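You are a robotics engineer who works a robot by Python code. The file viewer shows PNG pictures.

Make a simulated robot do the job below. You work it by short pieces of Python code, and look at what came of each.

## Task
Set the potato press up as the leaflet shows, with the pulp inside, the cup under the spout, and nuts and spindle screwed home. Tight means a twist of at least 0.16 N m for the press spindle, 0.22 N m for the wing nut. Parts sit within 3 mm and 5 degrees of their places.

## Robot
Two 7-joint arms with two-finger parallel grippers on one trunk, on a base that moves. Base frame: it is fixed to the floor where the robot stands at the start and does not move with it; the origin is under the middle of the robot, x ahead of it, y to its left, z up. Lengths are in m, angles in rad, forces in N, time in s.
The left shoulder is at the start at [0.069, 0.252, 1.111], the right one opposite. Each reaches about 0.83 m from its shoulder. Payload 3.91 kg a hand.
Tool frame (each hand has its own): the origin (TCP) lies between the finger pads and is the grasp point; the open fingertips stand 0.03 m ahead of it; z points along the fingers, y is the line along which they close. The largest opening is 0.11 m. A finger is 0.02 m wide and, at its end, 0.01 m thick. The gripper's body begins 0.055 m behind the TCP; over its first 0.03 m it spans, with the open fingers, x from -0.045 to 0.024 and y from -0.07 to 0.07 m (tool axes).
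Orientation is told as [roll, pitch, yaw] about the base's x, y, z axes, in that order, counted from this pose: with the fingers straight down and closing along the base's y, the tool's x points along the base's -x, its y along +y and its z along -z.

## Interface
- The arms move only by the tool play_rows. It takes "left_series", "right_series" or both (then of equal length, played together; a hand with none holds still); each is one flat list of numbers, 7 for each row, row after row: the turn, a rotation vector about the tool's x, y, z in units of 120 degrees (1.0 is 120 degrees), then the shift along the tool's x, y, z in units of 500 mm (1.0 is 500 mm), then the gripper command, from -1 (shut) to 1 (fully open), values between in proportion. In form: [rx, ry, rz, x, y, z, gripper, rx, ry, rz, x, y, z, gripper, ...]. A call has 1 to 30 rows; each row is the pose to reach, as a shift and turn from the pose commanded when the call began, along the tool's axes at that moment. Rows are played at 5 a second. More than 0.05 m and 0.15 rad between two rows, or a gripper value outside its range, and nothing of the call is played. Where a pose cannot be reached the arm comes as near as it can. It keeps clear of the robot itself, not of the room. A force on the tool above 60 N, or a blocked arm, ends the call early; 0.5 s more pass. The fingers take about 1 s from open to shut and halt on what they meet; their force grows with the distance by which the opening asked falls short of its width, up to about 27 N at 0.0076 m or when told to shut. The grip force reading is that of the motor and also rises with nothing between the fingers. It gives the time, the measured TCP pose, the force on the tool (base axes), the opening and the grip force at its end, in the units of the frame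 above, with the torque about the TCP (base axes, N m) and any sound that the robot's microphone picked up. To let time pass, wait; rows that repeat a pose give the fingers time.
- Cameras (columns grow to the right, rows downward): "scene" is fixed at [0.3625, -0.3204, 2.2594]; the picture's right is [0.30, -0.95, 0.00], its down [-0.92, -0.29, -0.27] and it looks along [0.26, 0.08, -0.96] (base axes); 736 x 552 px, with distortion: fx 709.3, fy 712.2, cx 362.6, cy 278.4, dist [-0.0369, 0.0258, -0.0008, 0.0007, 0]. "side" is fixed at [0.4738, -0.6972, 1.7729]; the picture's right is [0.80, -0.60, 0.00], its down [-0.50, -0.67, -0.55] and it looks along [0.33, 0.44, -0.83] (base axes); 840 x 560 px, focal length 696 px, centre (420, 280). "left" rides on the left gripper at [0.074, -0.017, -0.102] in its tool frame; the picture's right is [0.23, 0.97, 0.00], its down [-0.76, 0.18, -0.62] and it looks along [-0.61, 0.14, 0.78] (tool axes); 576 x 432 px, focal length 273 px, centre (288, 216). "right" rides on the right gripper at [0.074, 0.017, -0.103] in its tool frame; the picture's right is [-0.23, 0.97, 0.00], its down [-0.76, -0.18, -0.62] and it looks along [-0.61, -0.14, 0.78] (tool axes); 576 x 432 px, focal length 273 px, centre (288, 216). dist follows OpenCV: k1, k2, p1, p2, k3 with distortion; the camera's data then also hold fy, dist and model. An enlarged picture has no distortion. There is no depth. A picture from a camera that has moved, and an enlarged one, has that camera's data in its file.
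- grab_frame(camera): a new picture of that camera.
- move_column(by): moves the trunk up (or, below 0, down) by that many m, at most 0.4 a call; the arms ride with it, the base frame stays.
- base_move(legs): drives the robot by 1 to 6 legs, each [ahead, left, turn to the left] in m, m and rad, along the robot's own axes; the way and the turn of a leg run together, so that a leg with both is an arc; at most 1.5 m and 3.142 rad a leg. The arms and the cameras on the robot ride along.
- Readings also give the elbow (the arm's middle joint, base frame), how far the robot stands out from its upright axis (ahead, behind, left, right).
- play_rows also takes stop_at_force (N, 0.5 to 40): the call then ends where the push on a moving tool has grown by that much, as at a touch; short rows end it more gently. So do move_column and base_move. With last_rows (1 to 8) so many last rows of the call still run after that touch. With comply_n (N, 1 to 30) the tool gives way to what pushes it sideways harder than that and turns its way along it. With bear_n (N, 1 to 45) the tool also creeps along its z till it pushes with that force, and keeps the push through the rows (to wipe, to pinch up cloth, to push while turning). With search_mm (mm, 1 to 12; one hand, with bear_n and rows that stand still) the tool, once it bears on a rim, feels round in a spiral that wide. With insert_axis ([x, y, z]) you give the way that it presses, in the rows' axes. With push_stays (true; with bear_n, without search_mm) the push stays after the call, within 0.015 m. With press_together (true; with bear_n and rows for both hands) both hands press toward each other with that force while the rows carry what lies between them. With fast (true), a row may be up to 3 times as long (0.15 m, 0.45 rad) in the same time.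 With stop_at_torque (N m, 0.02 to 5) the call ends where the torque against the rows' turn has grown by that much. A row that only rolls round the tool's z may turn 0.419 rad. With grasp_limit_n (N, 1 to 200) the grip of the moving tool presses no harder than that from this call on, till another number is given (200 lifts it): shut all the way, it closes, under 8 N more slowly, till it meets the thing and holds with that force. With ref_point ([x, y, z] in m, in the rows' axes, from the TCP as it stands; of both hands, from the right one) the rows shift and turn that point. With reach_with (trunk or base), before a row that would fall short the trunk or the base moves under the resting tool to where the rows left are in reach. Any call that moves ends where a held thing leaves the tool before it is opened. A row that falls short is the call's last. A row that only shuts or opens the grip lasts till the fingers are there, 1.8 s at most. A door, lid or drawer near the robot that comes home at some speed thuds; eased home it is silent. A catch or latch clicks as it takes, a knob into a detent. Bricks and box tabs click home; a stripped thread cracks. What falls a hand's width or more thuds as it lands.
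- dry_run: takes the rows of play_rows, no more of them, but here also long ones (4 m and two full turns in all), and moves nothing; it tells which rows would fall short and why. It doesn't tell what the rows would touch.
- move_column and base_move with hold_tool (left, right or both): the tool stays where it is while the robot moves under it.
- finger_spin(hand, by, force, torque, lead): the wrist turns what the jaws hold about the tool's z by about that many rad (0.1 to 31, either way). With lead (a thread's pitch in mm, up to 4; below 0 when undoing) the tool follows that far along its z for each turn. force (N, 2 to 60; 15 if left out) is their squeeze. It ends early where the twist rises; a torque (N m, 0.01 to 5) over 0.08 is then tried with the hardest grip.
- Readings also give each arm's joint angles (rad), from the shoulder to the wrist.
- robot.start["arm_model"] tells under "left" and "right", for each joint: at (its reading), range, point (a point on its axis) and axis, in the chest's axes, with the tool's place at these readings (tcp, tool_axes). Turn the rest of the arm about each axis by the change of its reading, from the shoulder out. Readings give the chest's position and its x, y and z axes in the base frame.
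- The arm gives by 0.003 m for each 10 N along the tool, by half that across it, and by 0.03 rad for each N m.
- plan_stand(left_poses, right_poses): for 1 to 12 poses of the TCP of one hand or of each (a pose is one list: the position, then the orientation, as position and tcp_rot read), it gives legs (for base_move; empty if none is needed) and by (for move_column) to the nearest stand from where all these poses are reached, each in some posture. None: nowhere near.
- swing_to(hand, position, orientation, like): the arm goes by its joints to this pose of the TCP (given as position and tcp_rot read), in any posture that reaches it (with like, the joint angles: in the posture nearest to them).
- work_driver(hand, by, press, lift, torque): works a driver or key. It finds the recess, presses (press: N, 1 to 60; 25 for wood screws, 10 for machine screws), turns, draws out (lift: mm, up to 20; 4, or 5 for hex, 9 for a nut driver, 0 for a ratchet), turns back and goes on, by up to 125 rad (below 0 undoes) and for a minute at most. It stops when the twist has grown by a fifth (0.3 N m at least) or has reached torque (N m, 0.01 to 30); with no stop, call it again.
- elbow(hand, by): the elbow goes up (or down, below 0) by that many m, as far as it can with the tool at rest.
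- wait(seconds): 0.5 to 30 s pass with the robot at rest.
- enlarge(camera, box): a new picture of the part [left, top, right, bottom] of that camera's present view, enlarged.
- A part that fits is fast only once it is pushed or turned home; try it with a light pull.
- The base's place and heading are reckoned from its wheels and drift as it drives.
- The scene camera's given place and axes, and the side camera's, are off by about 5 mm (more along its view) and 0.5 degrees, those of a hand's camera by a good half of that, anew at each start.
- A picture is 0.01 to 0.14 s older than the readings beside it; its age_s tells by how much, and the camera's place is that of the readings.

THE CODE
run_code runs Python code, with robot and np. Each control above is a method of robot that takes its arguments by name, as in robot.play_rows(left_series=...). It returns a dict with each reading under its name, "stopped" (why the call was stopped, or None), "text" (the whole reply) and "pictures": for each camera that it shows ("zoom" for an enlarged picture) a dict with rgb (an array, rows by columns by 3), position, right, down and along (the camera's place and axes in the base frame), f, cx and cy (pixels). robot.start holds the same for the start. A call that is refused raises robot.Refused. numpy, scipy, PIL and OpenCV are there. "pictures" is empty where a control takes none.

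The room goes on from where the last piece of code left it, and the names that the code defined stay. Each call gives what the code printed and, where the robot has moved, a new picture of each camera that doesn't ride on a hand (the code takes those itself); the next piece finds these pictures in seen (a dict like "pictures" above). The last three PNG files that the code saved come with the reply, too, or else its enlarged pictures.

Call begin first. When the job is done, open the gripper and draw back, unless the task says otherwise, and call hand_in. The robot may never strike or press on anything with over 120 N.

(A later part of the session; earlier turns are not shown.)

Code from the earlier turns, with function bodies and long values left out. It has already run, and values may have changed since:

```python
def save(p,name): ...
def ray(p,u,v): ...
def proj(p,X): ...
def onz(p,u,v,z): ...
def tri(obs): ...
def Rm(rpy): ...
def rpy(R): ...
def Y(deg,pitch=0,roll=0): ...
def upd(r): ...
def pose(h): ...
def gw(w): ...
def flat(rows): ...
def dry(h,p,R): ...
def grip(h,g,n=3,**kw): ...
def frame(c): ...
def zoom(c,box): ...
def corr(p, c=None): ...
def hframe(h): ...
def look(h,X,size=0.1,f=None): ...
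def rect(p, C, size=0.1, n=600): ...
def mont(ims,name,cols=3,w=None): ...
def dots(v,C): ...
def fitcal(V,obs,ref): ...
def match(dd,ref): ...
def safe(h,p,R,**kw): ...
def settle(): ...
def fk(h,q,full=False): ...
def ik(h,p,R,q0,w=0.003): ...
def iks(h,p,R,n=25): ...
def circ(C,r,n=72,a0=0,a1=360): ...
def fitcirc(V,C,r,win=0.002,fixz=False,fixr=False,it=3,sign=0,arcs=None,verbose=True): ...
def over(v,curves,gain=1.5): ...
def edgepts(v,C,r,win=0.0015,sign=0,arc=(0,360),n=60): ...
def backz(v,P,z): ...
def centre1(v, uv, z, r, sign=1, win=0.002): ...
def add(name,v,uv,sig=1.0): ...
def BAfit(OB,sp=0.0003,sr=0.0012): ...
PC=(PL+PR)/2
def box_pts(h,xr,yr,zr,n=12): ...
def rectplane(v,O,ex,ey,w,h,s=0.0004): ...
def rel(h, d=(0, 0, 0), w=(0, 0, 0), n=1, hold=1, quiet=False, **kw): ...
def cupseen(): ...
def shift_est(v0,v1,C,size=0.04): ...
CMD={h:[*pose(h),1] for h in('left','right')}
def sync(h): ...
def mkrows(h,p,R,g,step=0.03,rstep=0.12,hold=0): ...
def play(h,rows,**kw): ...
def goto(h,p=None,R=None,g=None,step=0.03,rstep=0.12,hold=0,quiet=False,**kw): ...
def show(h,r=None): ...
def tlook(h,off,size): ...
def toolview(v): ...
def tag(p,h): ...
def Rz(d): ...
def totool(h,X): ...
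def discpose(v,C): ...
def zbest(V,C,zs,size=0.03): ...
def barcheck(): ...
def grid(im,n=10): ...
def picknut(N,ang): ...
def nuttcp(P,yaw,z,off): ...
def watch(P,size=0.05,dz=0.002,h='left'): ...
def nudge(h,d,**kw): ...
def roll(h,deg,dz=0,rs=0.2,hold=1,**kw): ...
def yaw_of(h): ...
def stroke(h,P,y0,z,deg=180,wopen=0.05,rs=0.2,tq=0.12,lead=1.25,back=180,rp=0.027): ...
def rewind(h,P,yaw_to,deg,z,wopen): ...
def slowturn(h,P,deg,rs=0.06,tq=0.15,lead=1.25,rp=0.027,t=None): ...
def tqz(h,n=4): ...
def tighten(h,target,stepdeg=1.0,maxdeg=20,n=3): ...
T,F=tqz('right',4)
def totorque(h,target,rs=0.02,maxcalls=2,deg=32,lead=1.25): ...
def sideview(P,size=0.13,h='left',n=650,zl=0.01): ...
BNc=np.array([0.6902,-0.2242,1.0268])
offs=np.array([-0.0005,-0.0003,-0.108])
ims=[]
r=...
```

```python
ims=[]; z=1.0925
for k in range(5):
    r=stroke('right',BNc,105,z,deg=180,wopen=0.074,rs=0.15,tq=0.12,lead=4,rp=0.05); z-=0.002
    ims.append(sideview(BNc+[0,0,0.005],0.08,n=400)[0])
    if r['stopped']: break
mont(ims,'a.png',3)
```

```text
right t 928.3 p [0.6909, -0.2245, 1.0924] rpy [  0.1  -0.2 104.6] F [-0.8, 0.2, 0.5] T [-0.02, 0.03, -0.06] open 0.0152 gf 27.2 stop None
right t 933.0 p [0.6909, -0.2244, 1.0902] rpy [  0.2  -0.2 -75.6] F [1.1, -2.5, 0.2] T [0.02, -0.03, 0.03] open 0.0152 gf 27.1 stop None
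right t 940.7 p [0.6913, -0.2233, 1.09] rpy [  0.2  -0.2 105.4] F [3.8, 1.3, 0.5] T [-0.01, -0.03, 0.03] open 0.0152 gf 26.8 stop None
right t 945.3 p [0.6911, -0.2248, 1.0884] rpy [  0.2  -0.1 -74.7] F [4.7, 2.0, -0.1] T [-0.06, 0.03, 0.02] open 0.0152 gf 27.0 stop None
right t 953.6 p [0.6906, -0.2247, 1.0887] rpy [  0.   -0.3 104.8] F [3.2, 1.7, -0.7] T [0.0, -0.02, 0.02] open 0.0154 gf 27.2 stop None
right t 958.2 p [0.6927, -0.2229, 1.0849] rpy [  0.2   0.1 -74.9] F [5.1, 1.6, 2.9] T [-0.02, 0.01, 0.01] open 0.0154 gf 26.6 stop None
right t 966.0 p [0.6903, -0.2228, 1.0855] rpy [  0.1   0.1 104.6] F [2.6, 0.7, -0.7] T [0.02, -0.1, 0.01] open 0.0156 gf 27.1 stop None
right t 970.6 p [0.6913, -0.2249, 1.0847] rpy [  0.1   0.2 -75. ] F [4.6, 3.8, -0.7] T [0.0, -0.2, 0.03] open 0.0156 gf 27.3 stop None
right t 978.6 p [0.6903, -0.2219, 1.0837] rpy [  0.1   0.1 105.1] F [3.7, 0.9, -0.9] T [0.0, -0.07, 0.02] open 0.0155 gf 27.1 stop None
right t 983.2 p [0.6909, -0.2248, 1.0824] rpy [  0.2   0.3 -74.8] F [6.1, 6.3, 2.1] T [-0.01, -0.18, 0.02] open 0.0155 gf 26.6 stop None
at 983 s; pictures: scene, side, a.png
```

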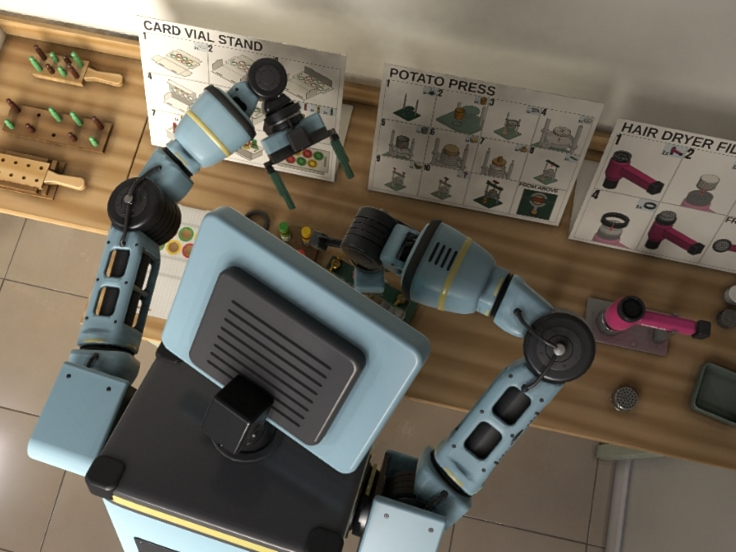

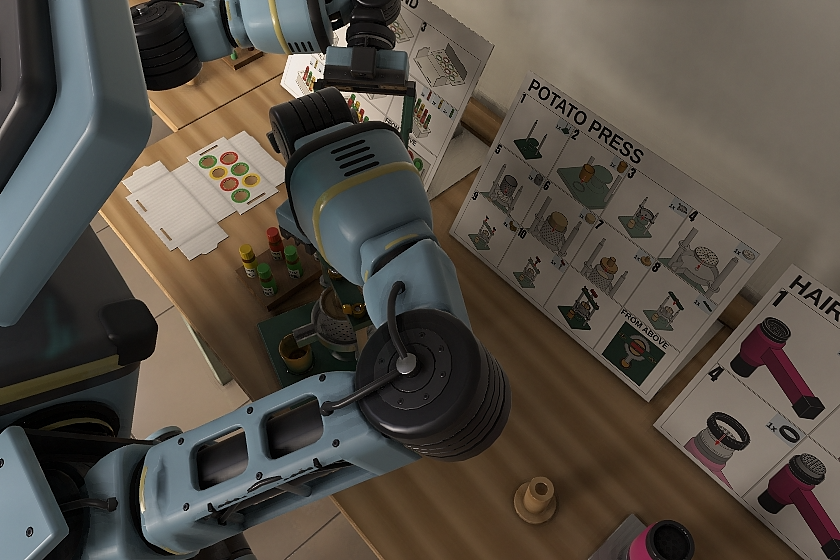

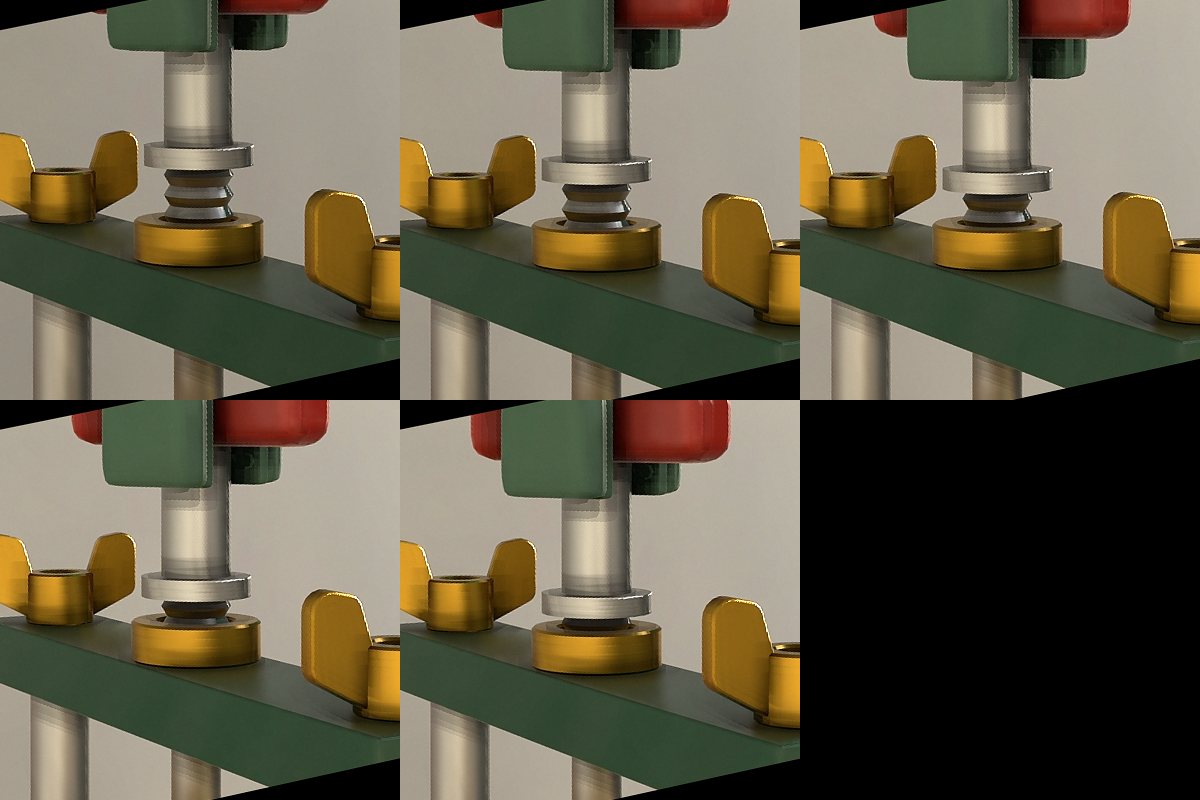

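```python
BNc2=BNc+[0.0007,0.0003,0]; ims=[]
for k in range(2):
    rewind('right',BNc2,105,180,1.0825-0.0015*k,0.074); grip('right',-1,n=3)
    r=slowturn('right',BNc2,180,rs=0.04,tq=0.11,lead=4,rp=0.05,t=np.zeros(3)); ims.append(sideview(BNc+[0,0,-0.02],0.1,n=600)[0])
    if r['stopped'] or r['right_torque'][2]>0.11: break
mont(ims,'a.png',2)
```

```text
right t 991.4 p [0.6917, -0.2248, 1.0807] rpy [ -0.1   0.2 104.7] F [2.7, 0.0, -1.2] T [0.01, -0.03, -0.02] open 0.0154 gf 26.7 stop None
right t 997.5 p [0.6894, -0.2242, 1.0814] rpy [ 0.2  0.1 38.3] F [-0.8, 3.0, 1.2] T [-0.01, -0.01, 0.05] open 0.0154 gf 27.0 stop None
right t 1003.7 p [0.6895, -0.2245, 1.0795] rpy [  0.1   0.1 -28.1] F [-2.5, 7.5, 0.1] T [-0.06, -0.04, 0.04] open 0.0154 gf 26.8 stop None
right t 1008.1 p [0.69, -0.2233, 1.0801] rpy [ -0.1   0.3 -75.1] F [-1.6, 7.3, 0.6] T [0.18, 0.08, 0.02] open 0.0154 gf 27.3 stop None
right t 1016.6 p [0.6904, -0.2244, 1.0824] rpy [  0.    0.1 105.2] F [-0.3, 0.4, -0.4] T [0.02, 0.01, 0.02] open 0.0156 gf 26.8 stop None
right t 1020.8 p [0.6906, -0.2254, 1.0804] rpy [ 0.2  0.  65.8] F [0.2, -0.4, 0.5] T [-0.01, -0.04, -0.13] open 0.0156 gf 27.1 stop stopped in row 18 (right hand): the torque grew by the amount asked; the commanded pose is now the measured one
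at 1021 s; pictures: scene, side, a.png
```

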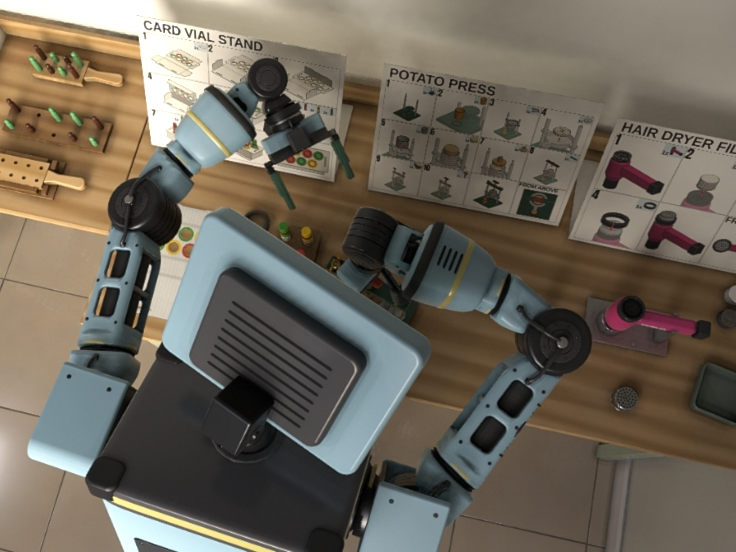

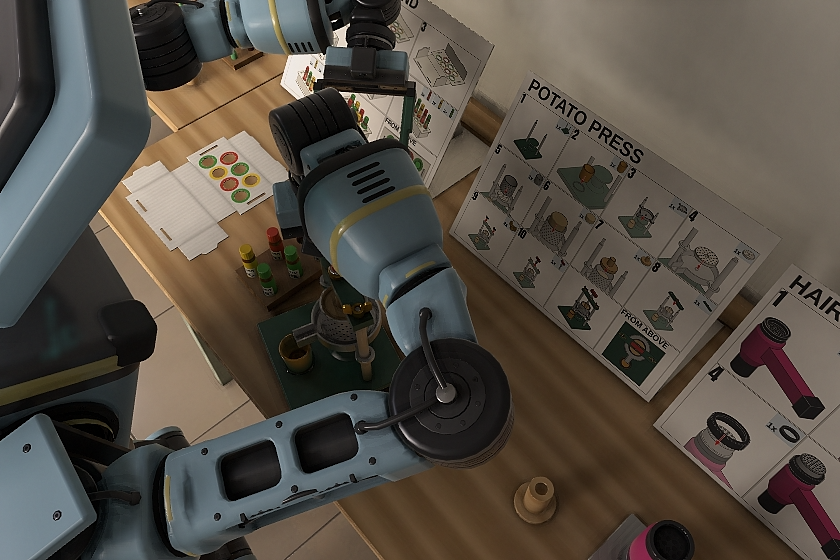

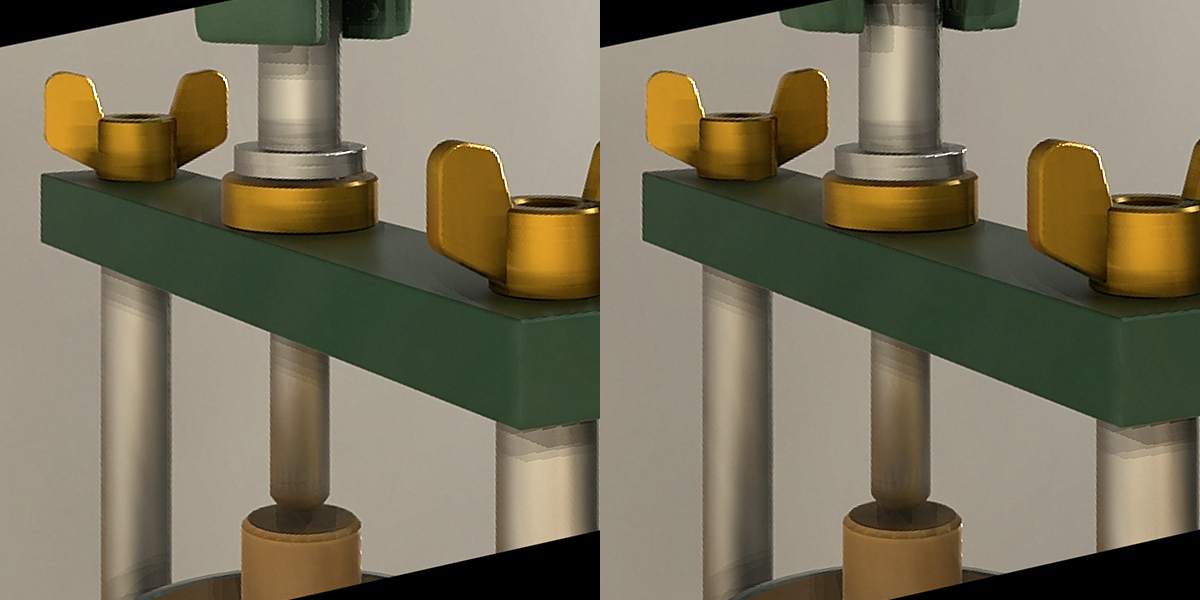

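```python
r=totorque('right',0.25,rs=0.012,maxcalls=3,deg=20,lead=4)
if r['stopped']: r=totorque('right',0.21,rs=0.008,maxcalls=1,deg=8,lead=4)
T,F=tqz('right',3); print(T,F)
mont([sideview(BNc+[0,0,-0.02],0.1,n=600)[0]],'a.png',1)
```

```text
right t 1029.1 p [0.6903, -0.2251, 1.0802] rpy [ 0.1  0.1 46.1] F [-1.2, -0.3, 0.6] T [-0.01, -0.03, 0.28] open 0.0156 gf 27.3 stop None
   base -0.128 turned 19.7
Traceback (most recent call last):
  File "code105", line 1, in <module>
    r=totorque('right',0.25,rs=0.012,maxcalls=3,deg=20,lead=4)
  File "code94", line 4, in totorque
    r=roll(h,deg,dz=lead*1e-3*deg/360,rs=rs,hold=0,stop_at_torque=round(target-T[2],2)); print('   base',T[2].round(3),'turned',round((y0-yaw_of(h)+180)%360-180,1))
  File "code79", line 4, in roll
    r=play(h,rows,**kw); show(h); return r
  File "code29", line 10, in play
    r=upd(robot.play_rows(**{h+'_series':flat(rows)},**kw))
          ~~~~~~~~~~~~~~~^^^^^^^^^^^^^^^^^^^^^^^^^^^^^^^^^
Refused: 0.0 is not a number from 0.02 to 5
at 1031 s; pictures: scene, side
```

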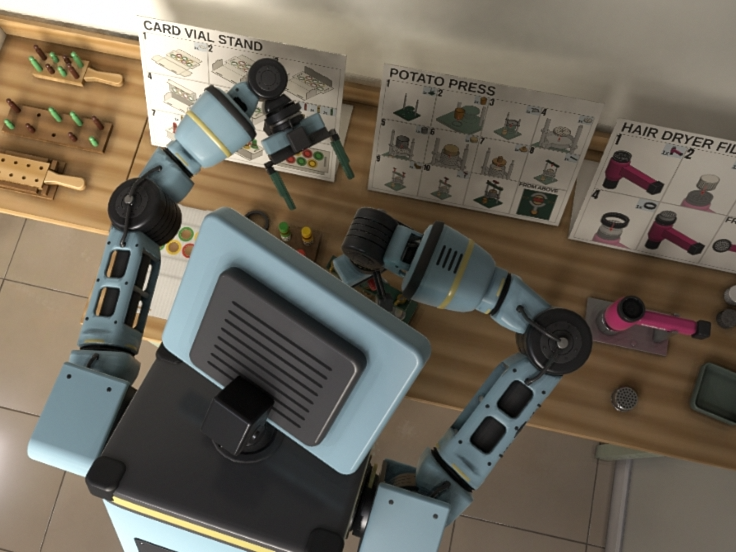

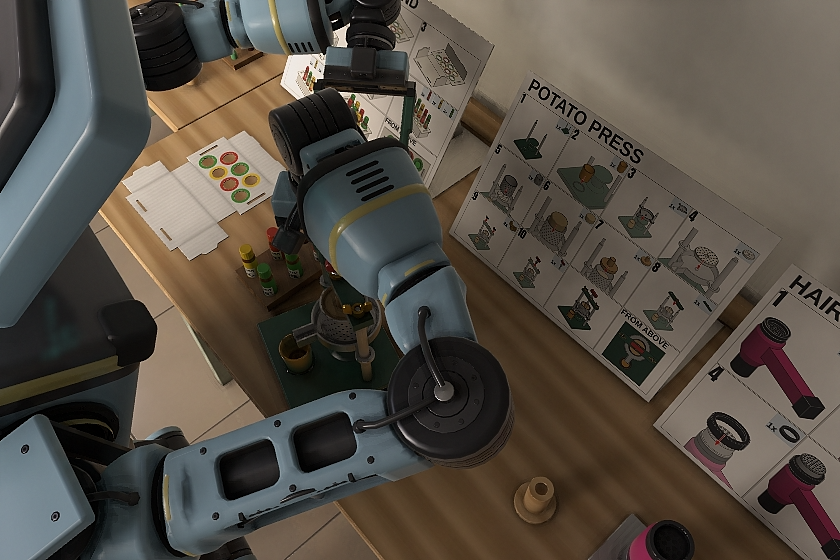

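```python
T,F=tqz('right',6); print(T,F); show('right')
v=tlook('right',[0,0,-0.025],0.09); s1=sideview(BNc+[0,0,-0.02],0.1,n=500)[0]
grip('right',gw(0.05),n=3); sync('right')
p=CMD['right'][0].copy(); goto('right',[p[0],p[1],1.14],step=0.008,hold=1,stop_at_force=4)
grip('right',1,n=2); settle()
f1=look('right',[PC[0],PC[1],1.0],0.22)
mont([over(v,[]),s1,over(f1,[],1.3)],'a.png',3)
```

```text
[-0.0083 -0.0317  0.2617] [0.0117 0.2    0.12  ]
right t 1034.2 p [0.6902, -0.2251, 1.0802] rpy [ 0.1  0.1 46.1] F [0.0, -0.5, -0.6] T [0.01, -0.01, 0.27] open 0.0156 gf 27.2 stop None
right t 1035.4 p [0.6902, -0.2252, 1.0801] rpy [ 0.1  0.1 45.8] F [0.7, 0.2, -0.6] T [-0.01, -0.04, 0.03] open 0.0502 gf 0.1 stop None
right t 1038.3 p [0.6894, -0.2255, 1.1417] rpy [ 0.1  0.  45.8] F [-0.1, 1.1, -1.2] T [-0.01, -0.01, -0.01] open 0.0502 gf 0.1 stop None
right t 1039.5 p [0.6897, -0.2256, 1.1417] rpy [ 0.1  0.1 45.8] F [-0.1, -0.1, -0.1] T [0.02, 0.02, -0.02] open 0.1101 gf 0.1 stop None
at 1040 s; pictures: scene, side, a.png
```

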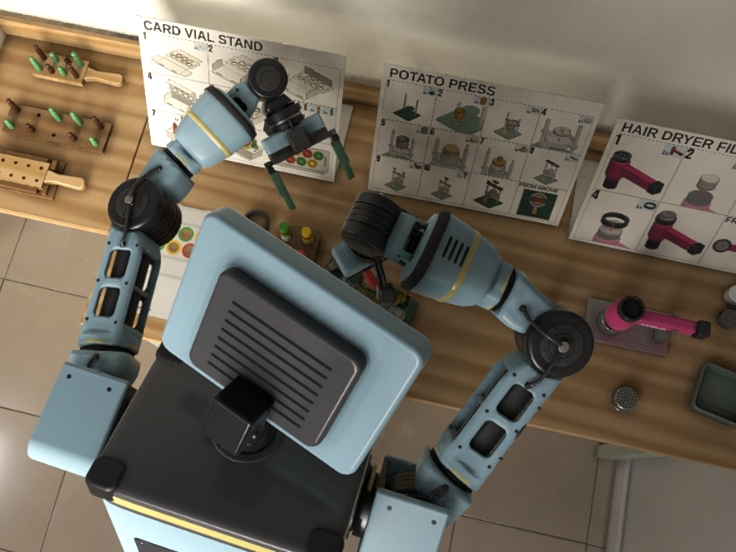

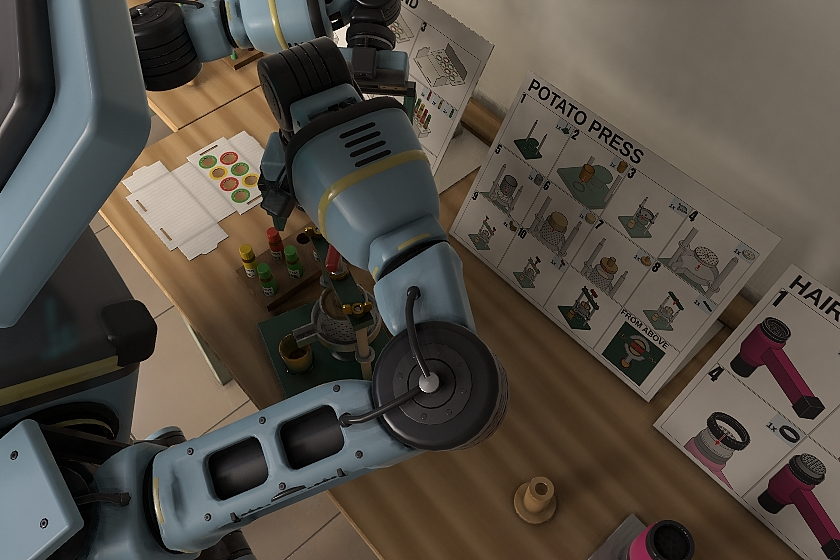

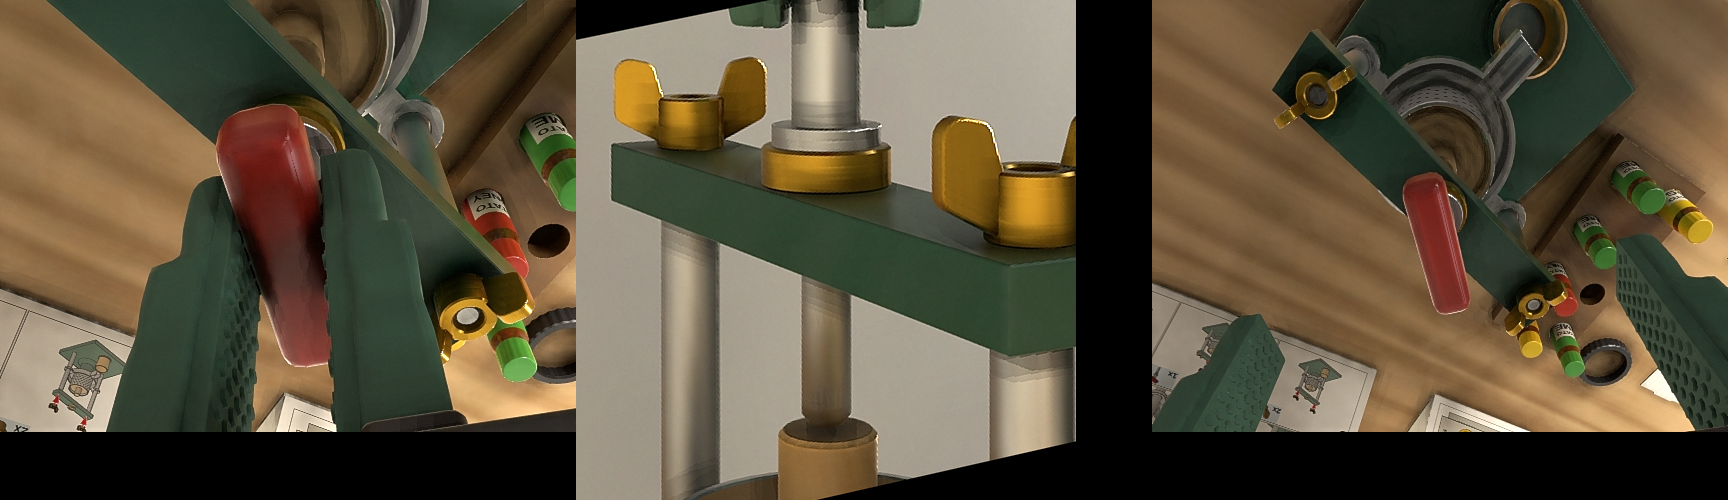

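```python
show('right'); show('left')
safe('right',[0.70,-0.24,1.16],Y(46))
safe('right',[0.70,-0.46,1.16],Y(45))
show('right')
```

```text
right t 1040.0 p [0.6897, -0.2256, 1.1417] rpy [ 0.1  0.1 45.8] F [-0.1, 0.2, 0.5] T [-0.02, -0.01, -0.01] open 0.1101 gf 0.1 stop None
left t 1040.0 p [0.8284, -0.0797, 1.0836] rpy [   0.2  -62.  -133.2] F [-0.8, 0.1, 0.3] T [-0.03, -0.01, -0.03] open 0.1096 gf 0.0 stop None
right t 1040.7 p [0.7, -0.2401, 1.16] rpy [ 0.2  0.1 46. ] F [0.3, -1.5, -0.1] T [0.04, 0.04, 0.02] open 0.1101 gf 0.1 stop None
right t 1042.7 p [0.7005, -0.4629, 1.1608] rpy [-0.2 -0.2 45. ] F [0.2, 0.2, 0.0] T [0.01, -0.03, 0.04] open 0.1101 gf 0.1 stop None
right t 1042.7 p [0.7005, -0.4629, 1.1608] rpy [-0.2 -0.2 45. ] F [0.2, 0.2, 0.0] T [0.01, -0.03, 0.04] open 0.1101 gf 0.1 stop None
at 1043 s; pictures: scene, side
```

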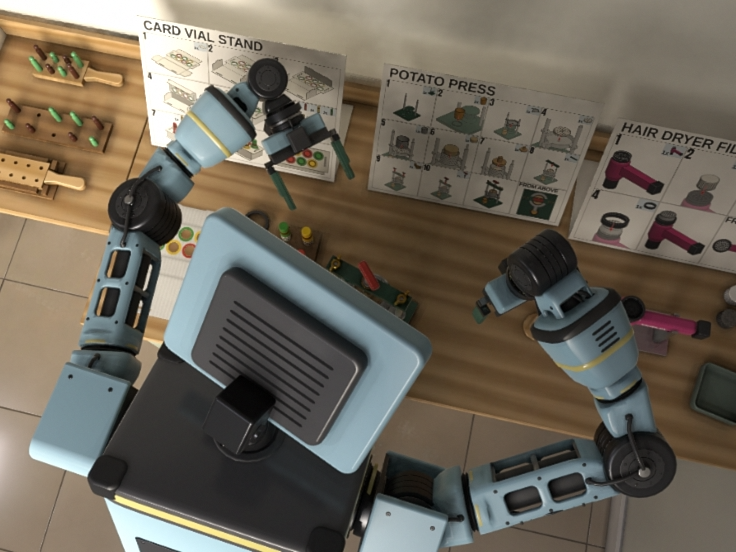

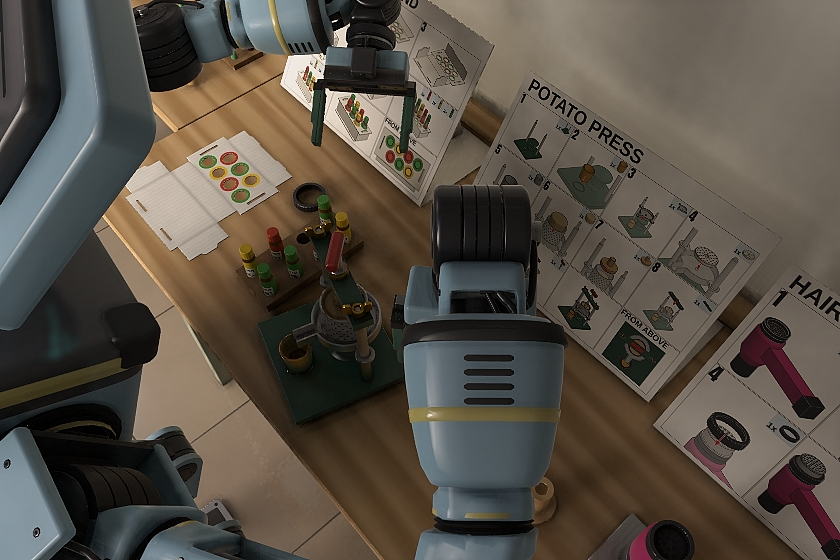

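```python
r1=robot.enlarge(camera='side',box=[240,205,430,435])
r2=robot.enlarge(camera='scene',box=[365,60,605,240])
r3=robot.grab_frame(camera='left')
from PIL import Image
Image.fromarray(r1['pictures']['zoom']['rgb']).save('v1.png')
Image.fromarray(r2['pictures']['zoom']['rgb']).save('v2.png')
Image.fromarray(r3['pictures']['left']['rgb']).resize((1152,864)).save('v3.png')
```

```text
at 1043 s; pictures: v1.png, v2.png, v3.png
```

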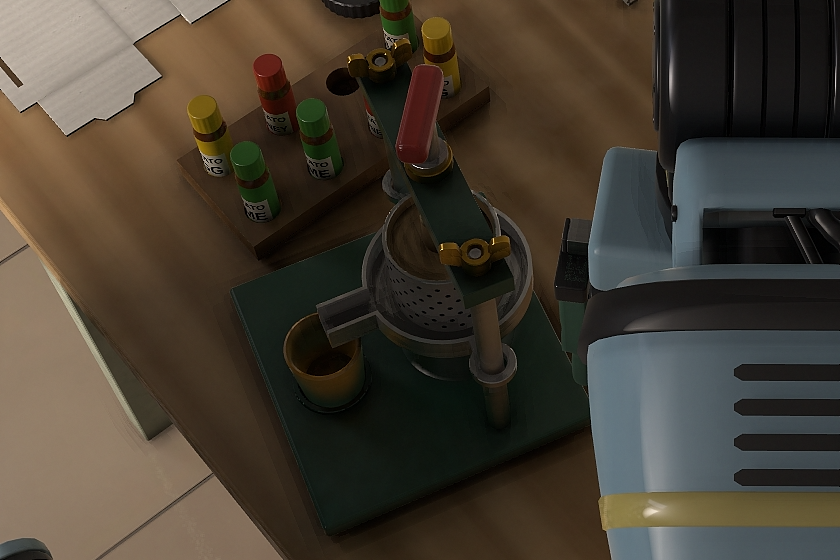

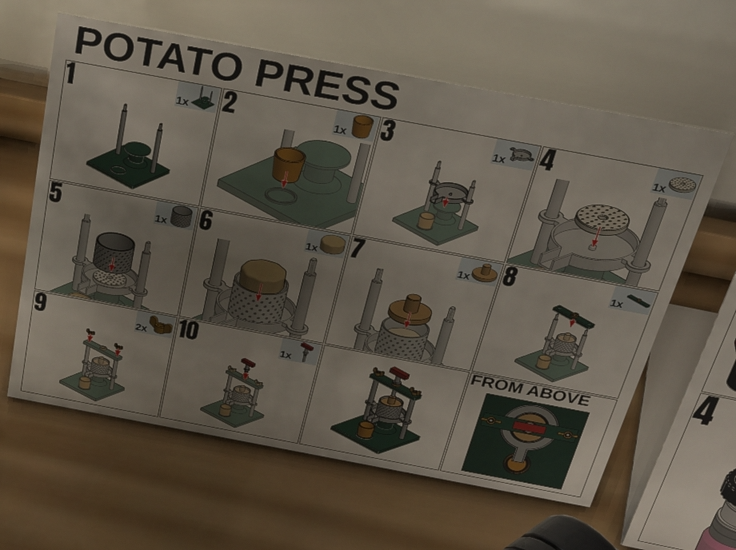

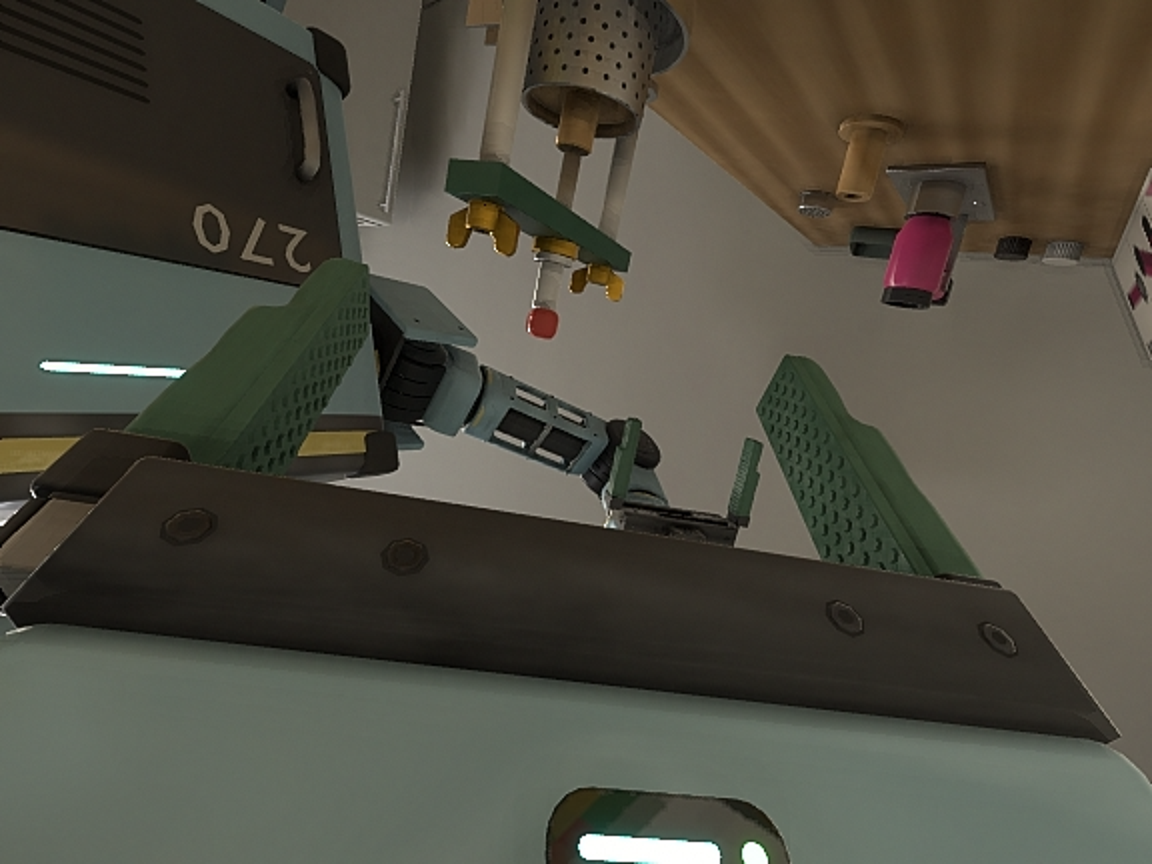

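```python
safe('left',[0.81,-0.05,1.14],Y(-133,-62))
safe('left',[0.77,0.05,1.17],Y(-120,-50))
show('left'); show('right')
```

```text
left t 1043.7 p [0.8096, -0.0482, 1.1392] rpy [   0.1  -61.8 -133. ] F [0.2, -0.1, 0.6] T [0.02, 0.03, -0.01] open 0.1096 gf 0.0 stop None
left t 1045.0 p [0.77, 0.0481, 1.1685] rpy [   0.4  -49.9 -120.4] F [-0.6, -1.4, 0.3] T [0.01, 0.03, -0.01] open 0.1096 gf 0.2 stop None
left t 1045.0 p [0.77, 0.0481, 1.1685] rpy [   0.4  -49.9 -120.4] F [-0.6, -1.4, 0.3] T [0.01, 0.03, -0.01] open 0.1096 gf 0.2 stop None
right t 1045.0 p [0.6995, -0.4626, 1.1614] rpy [-0.2  0.  44.9] F [0.6, -0.4, 0.0] T [-0.02, 0.02, -0.01] open 0.1101 gf 0.0 stop None
at 1045 s; pictures: scene, side
```

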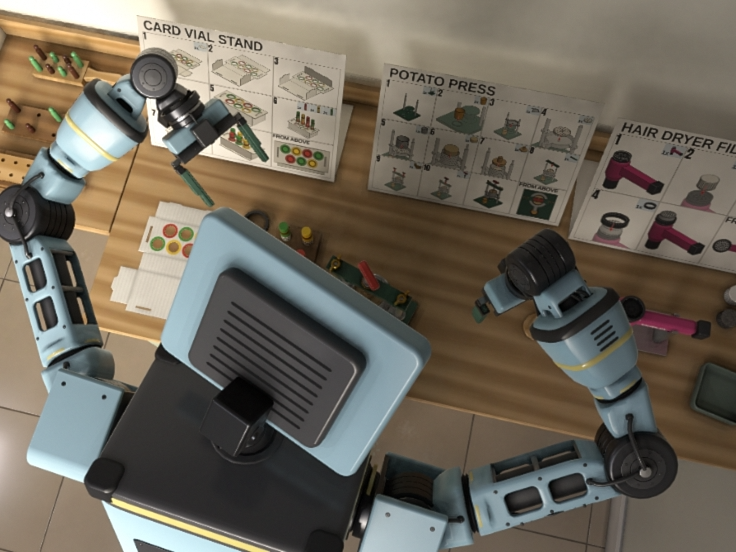

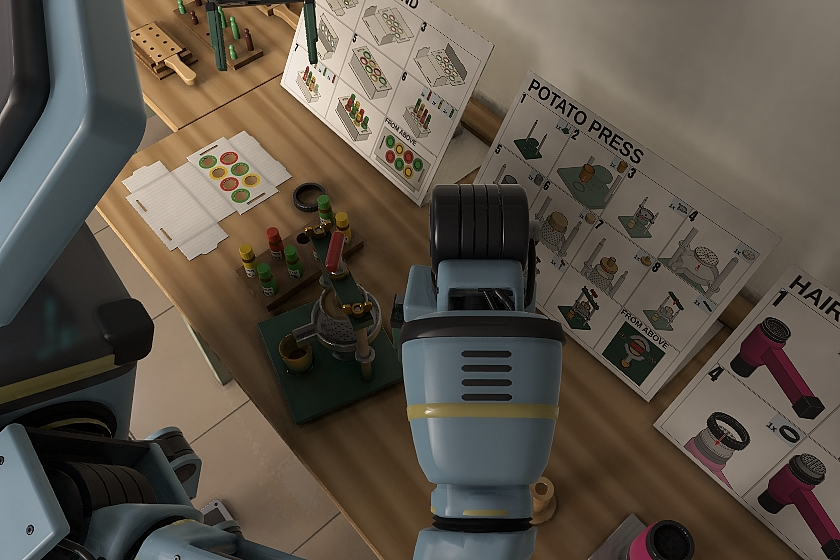

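Request:
hand_in()

```text
Handed in.
```

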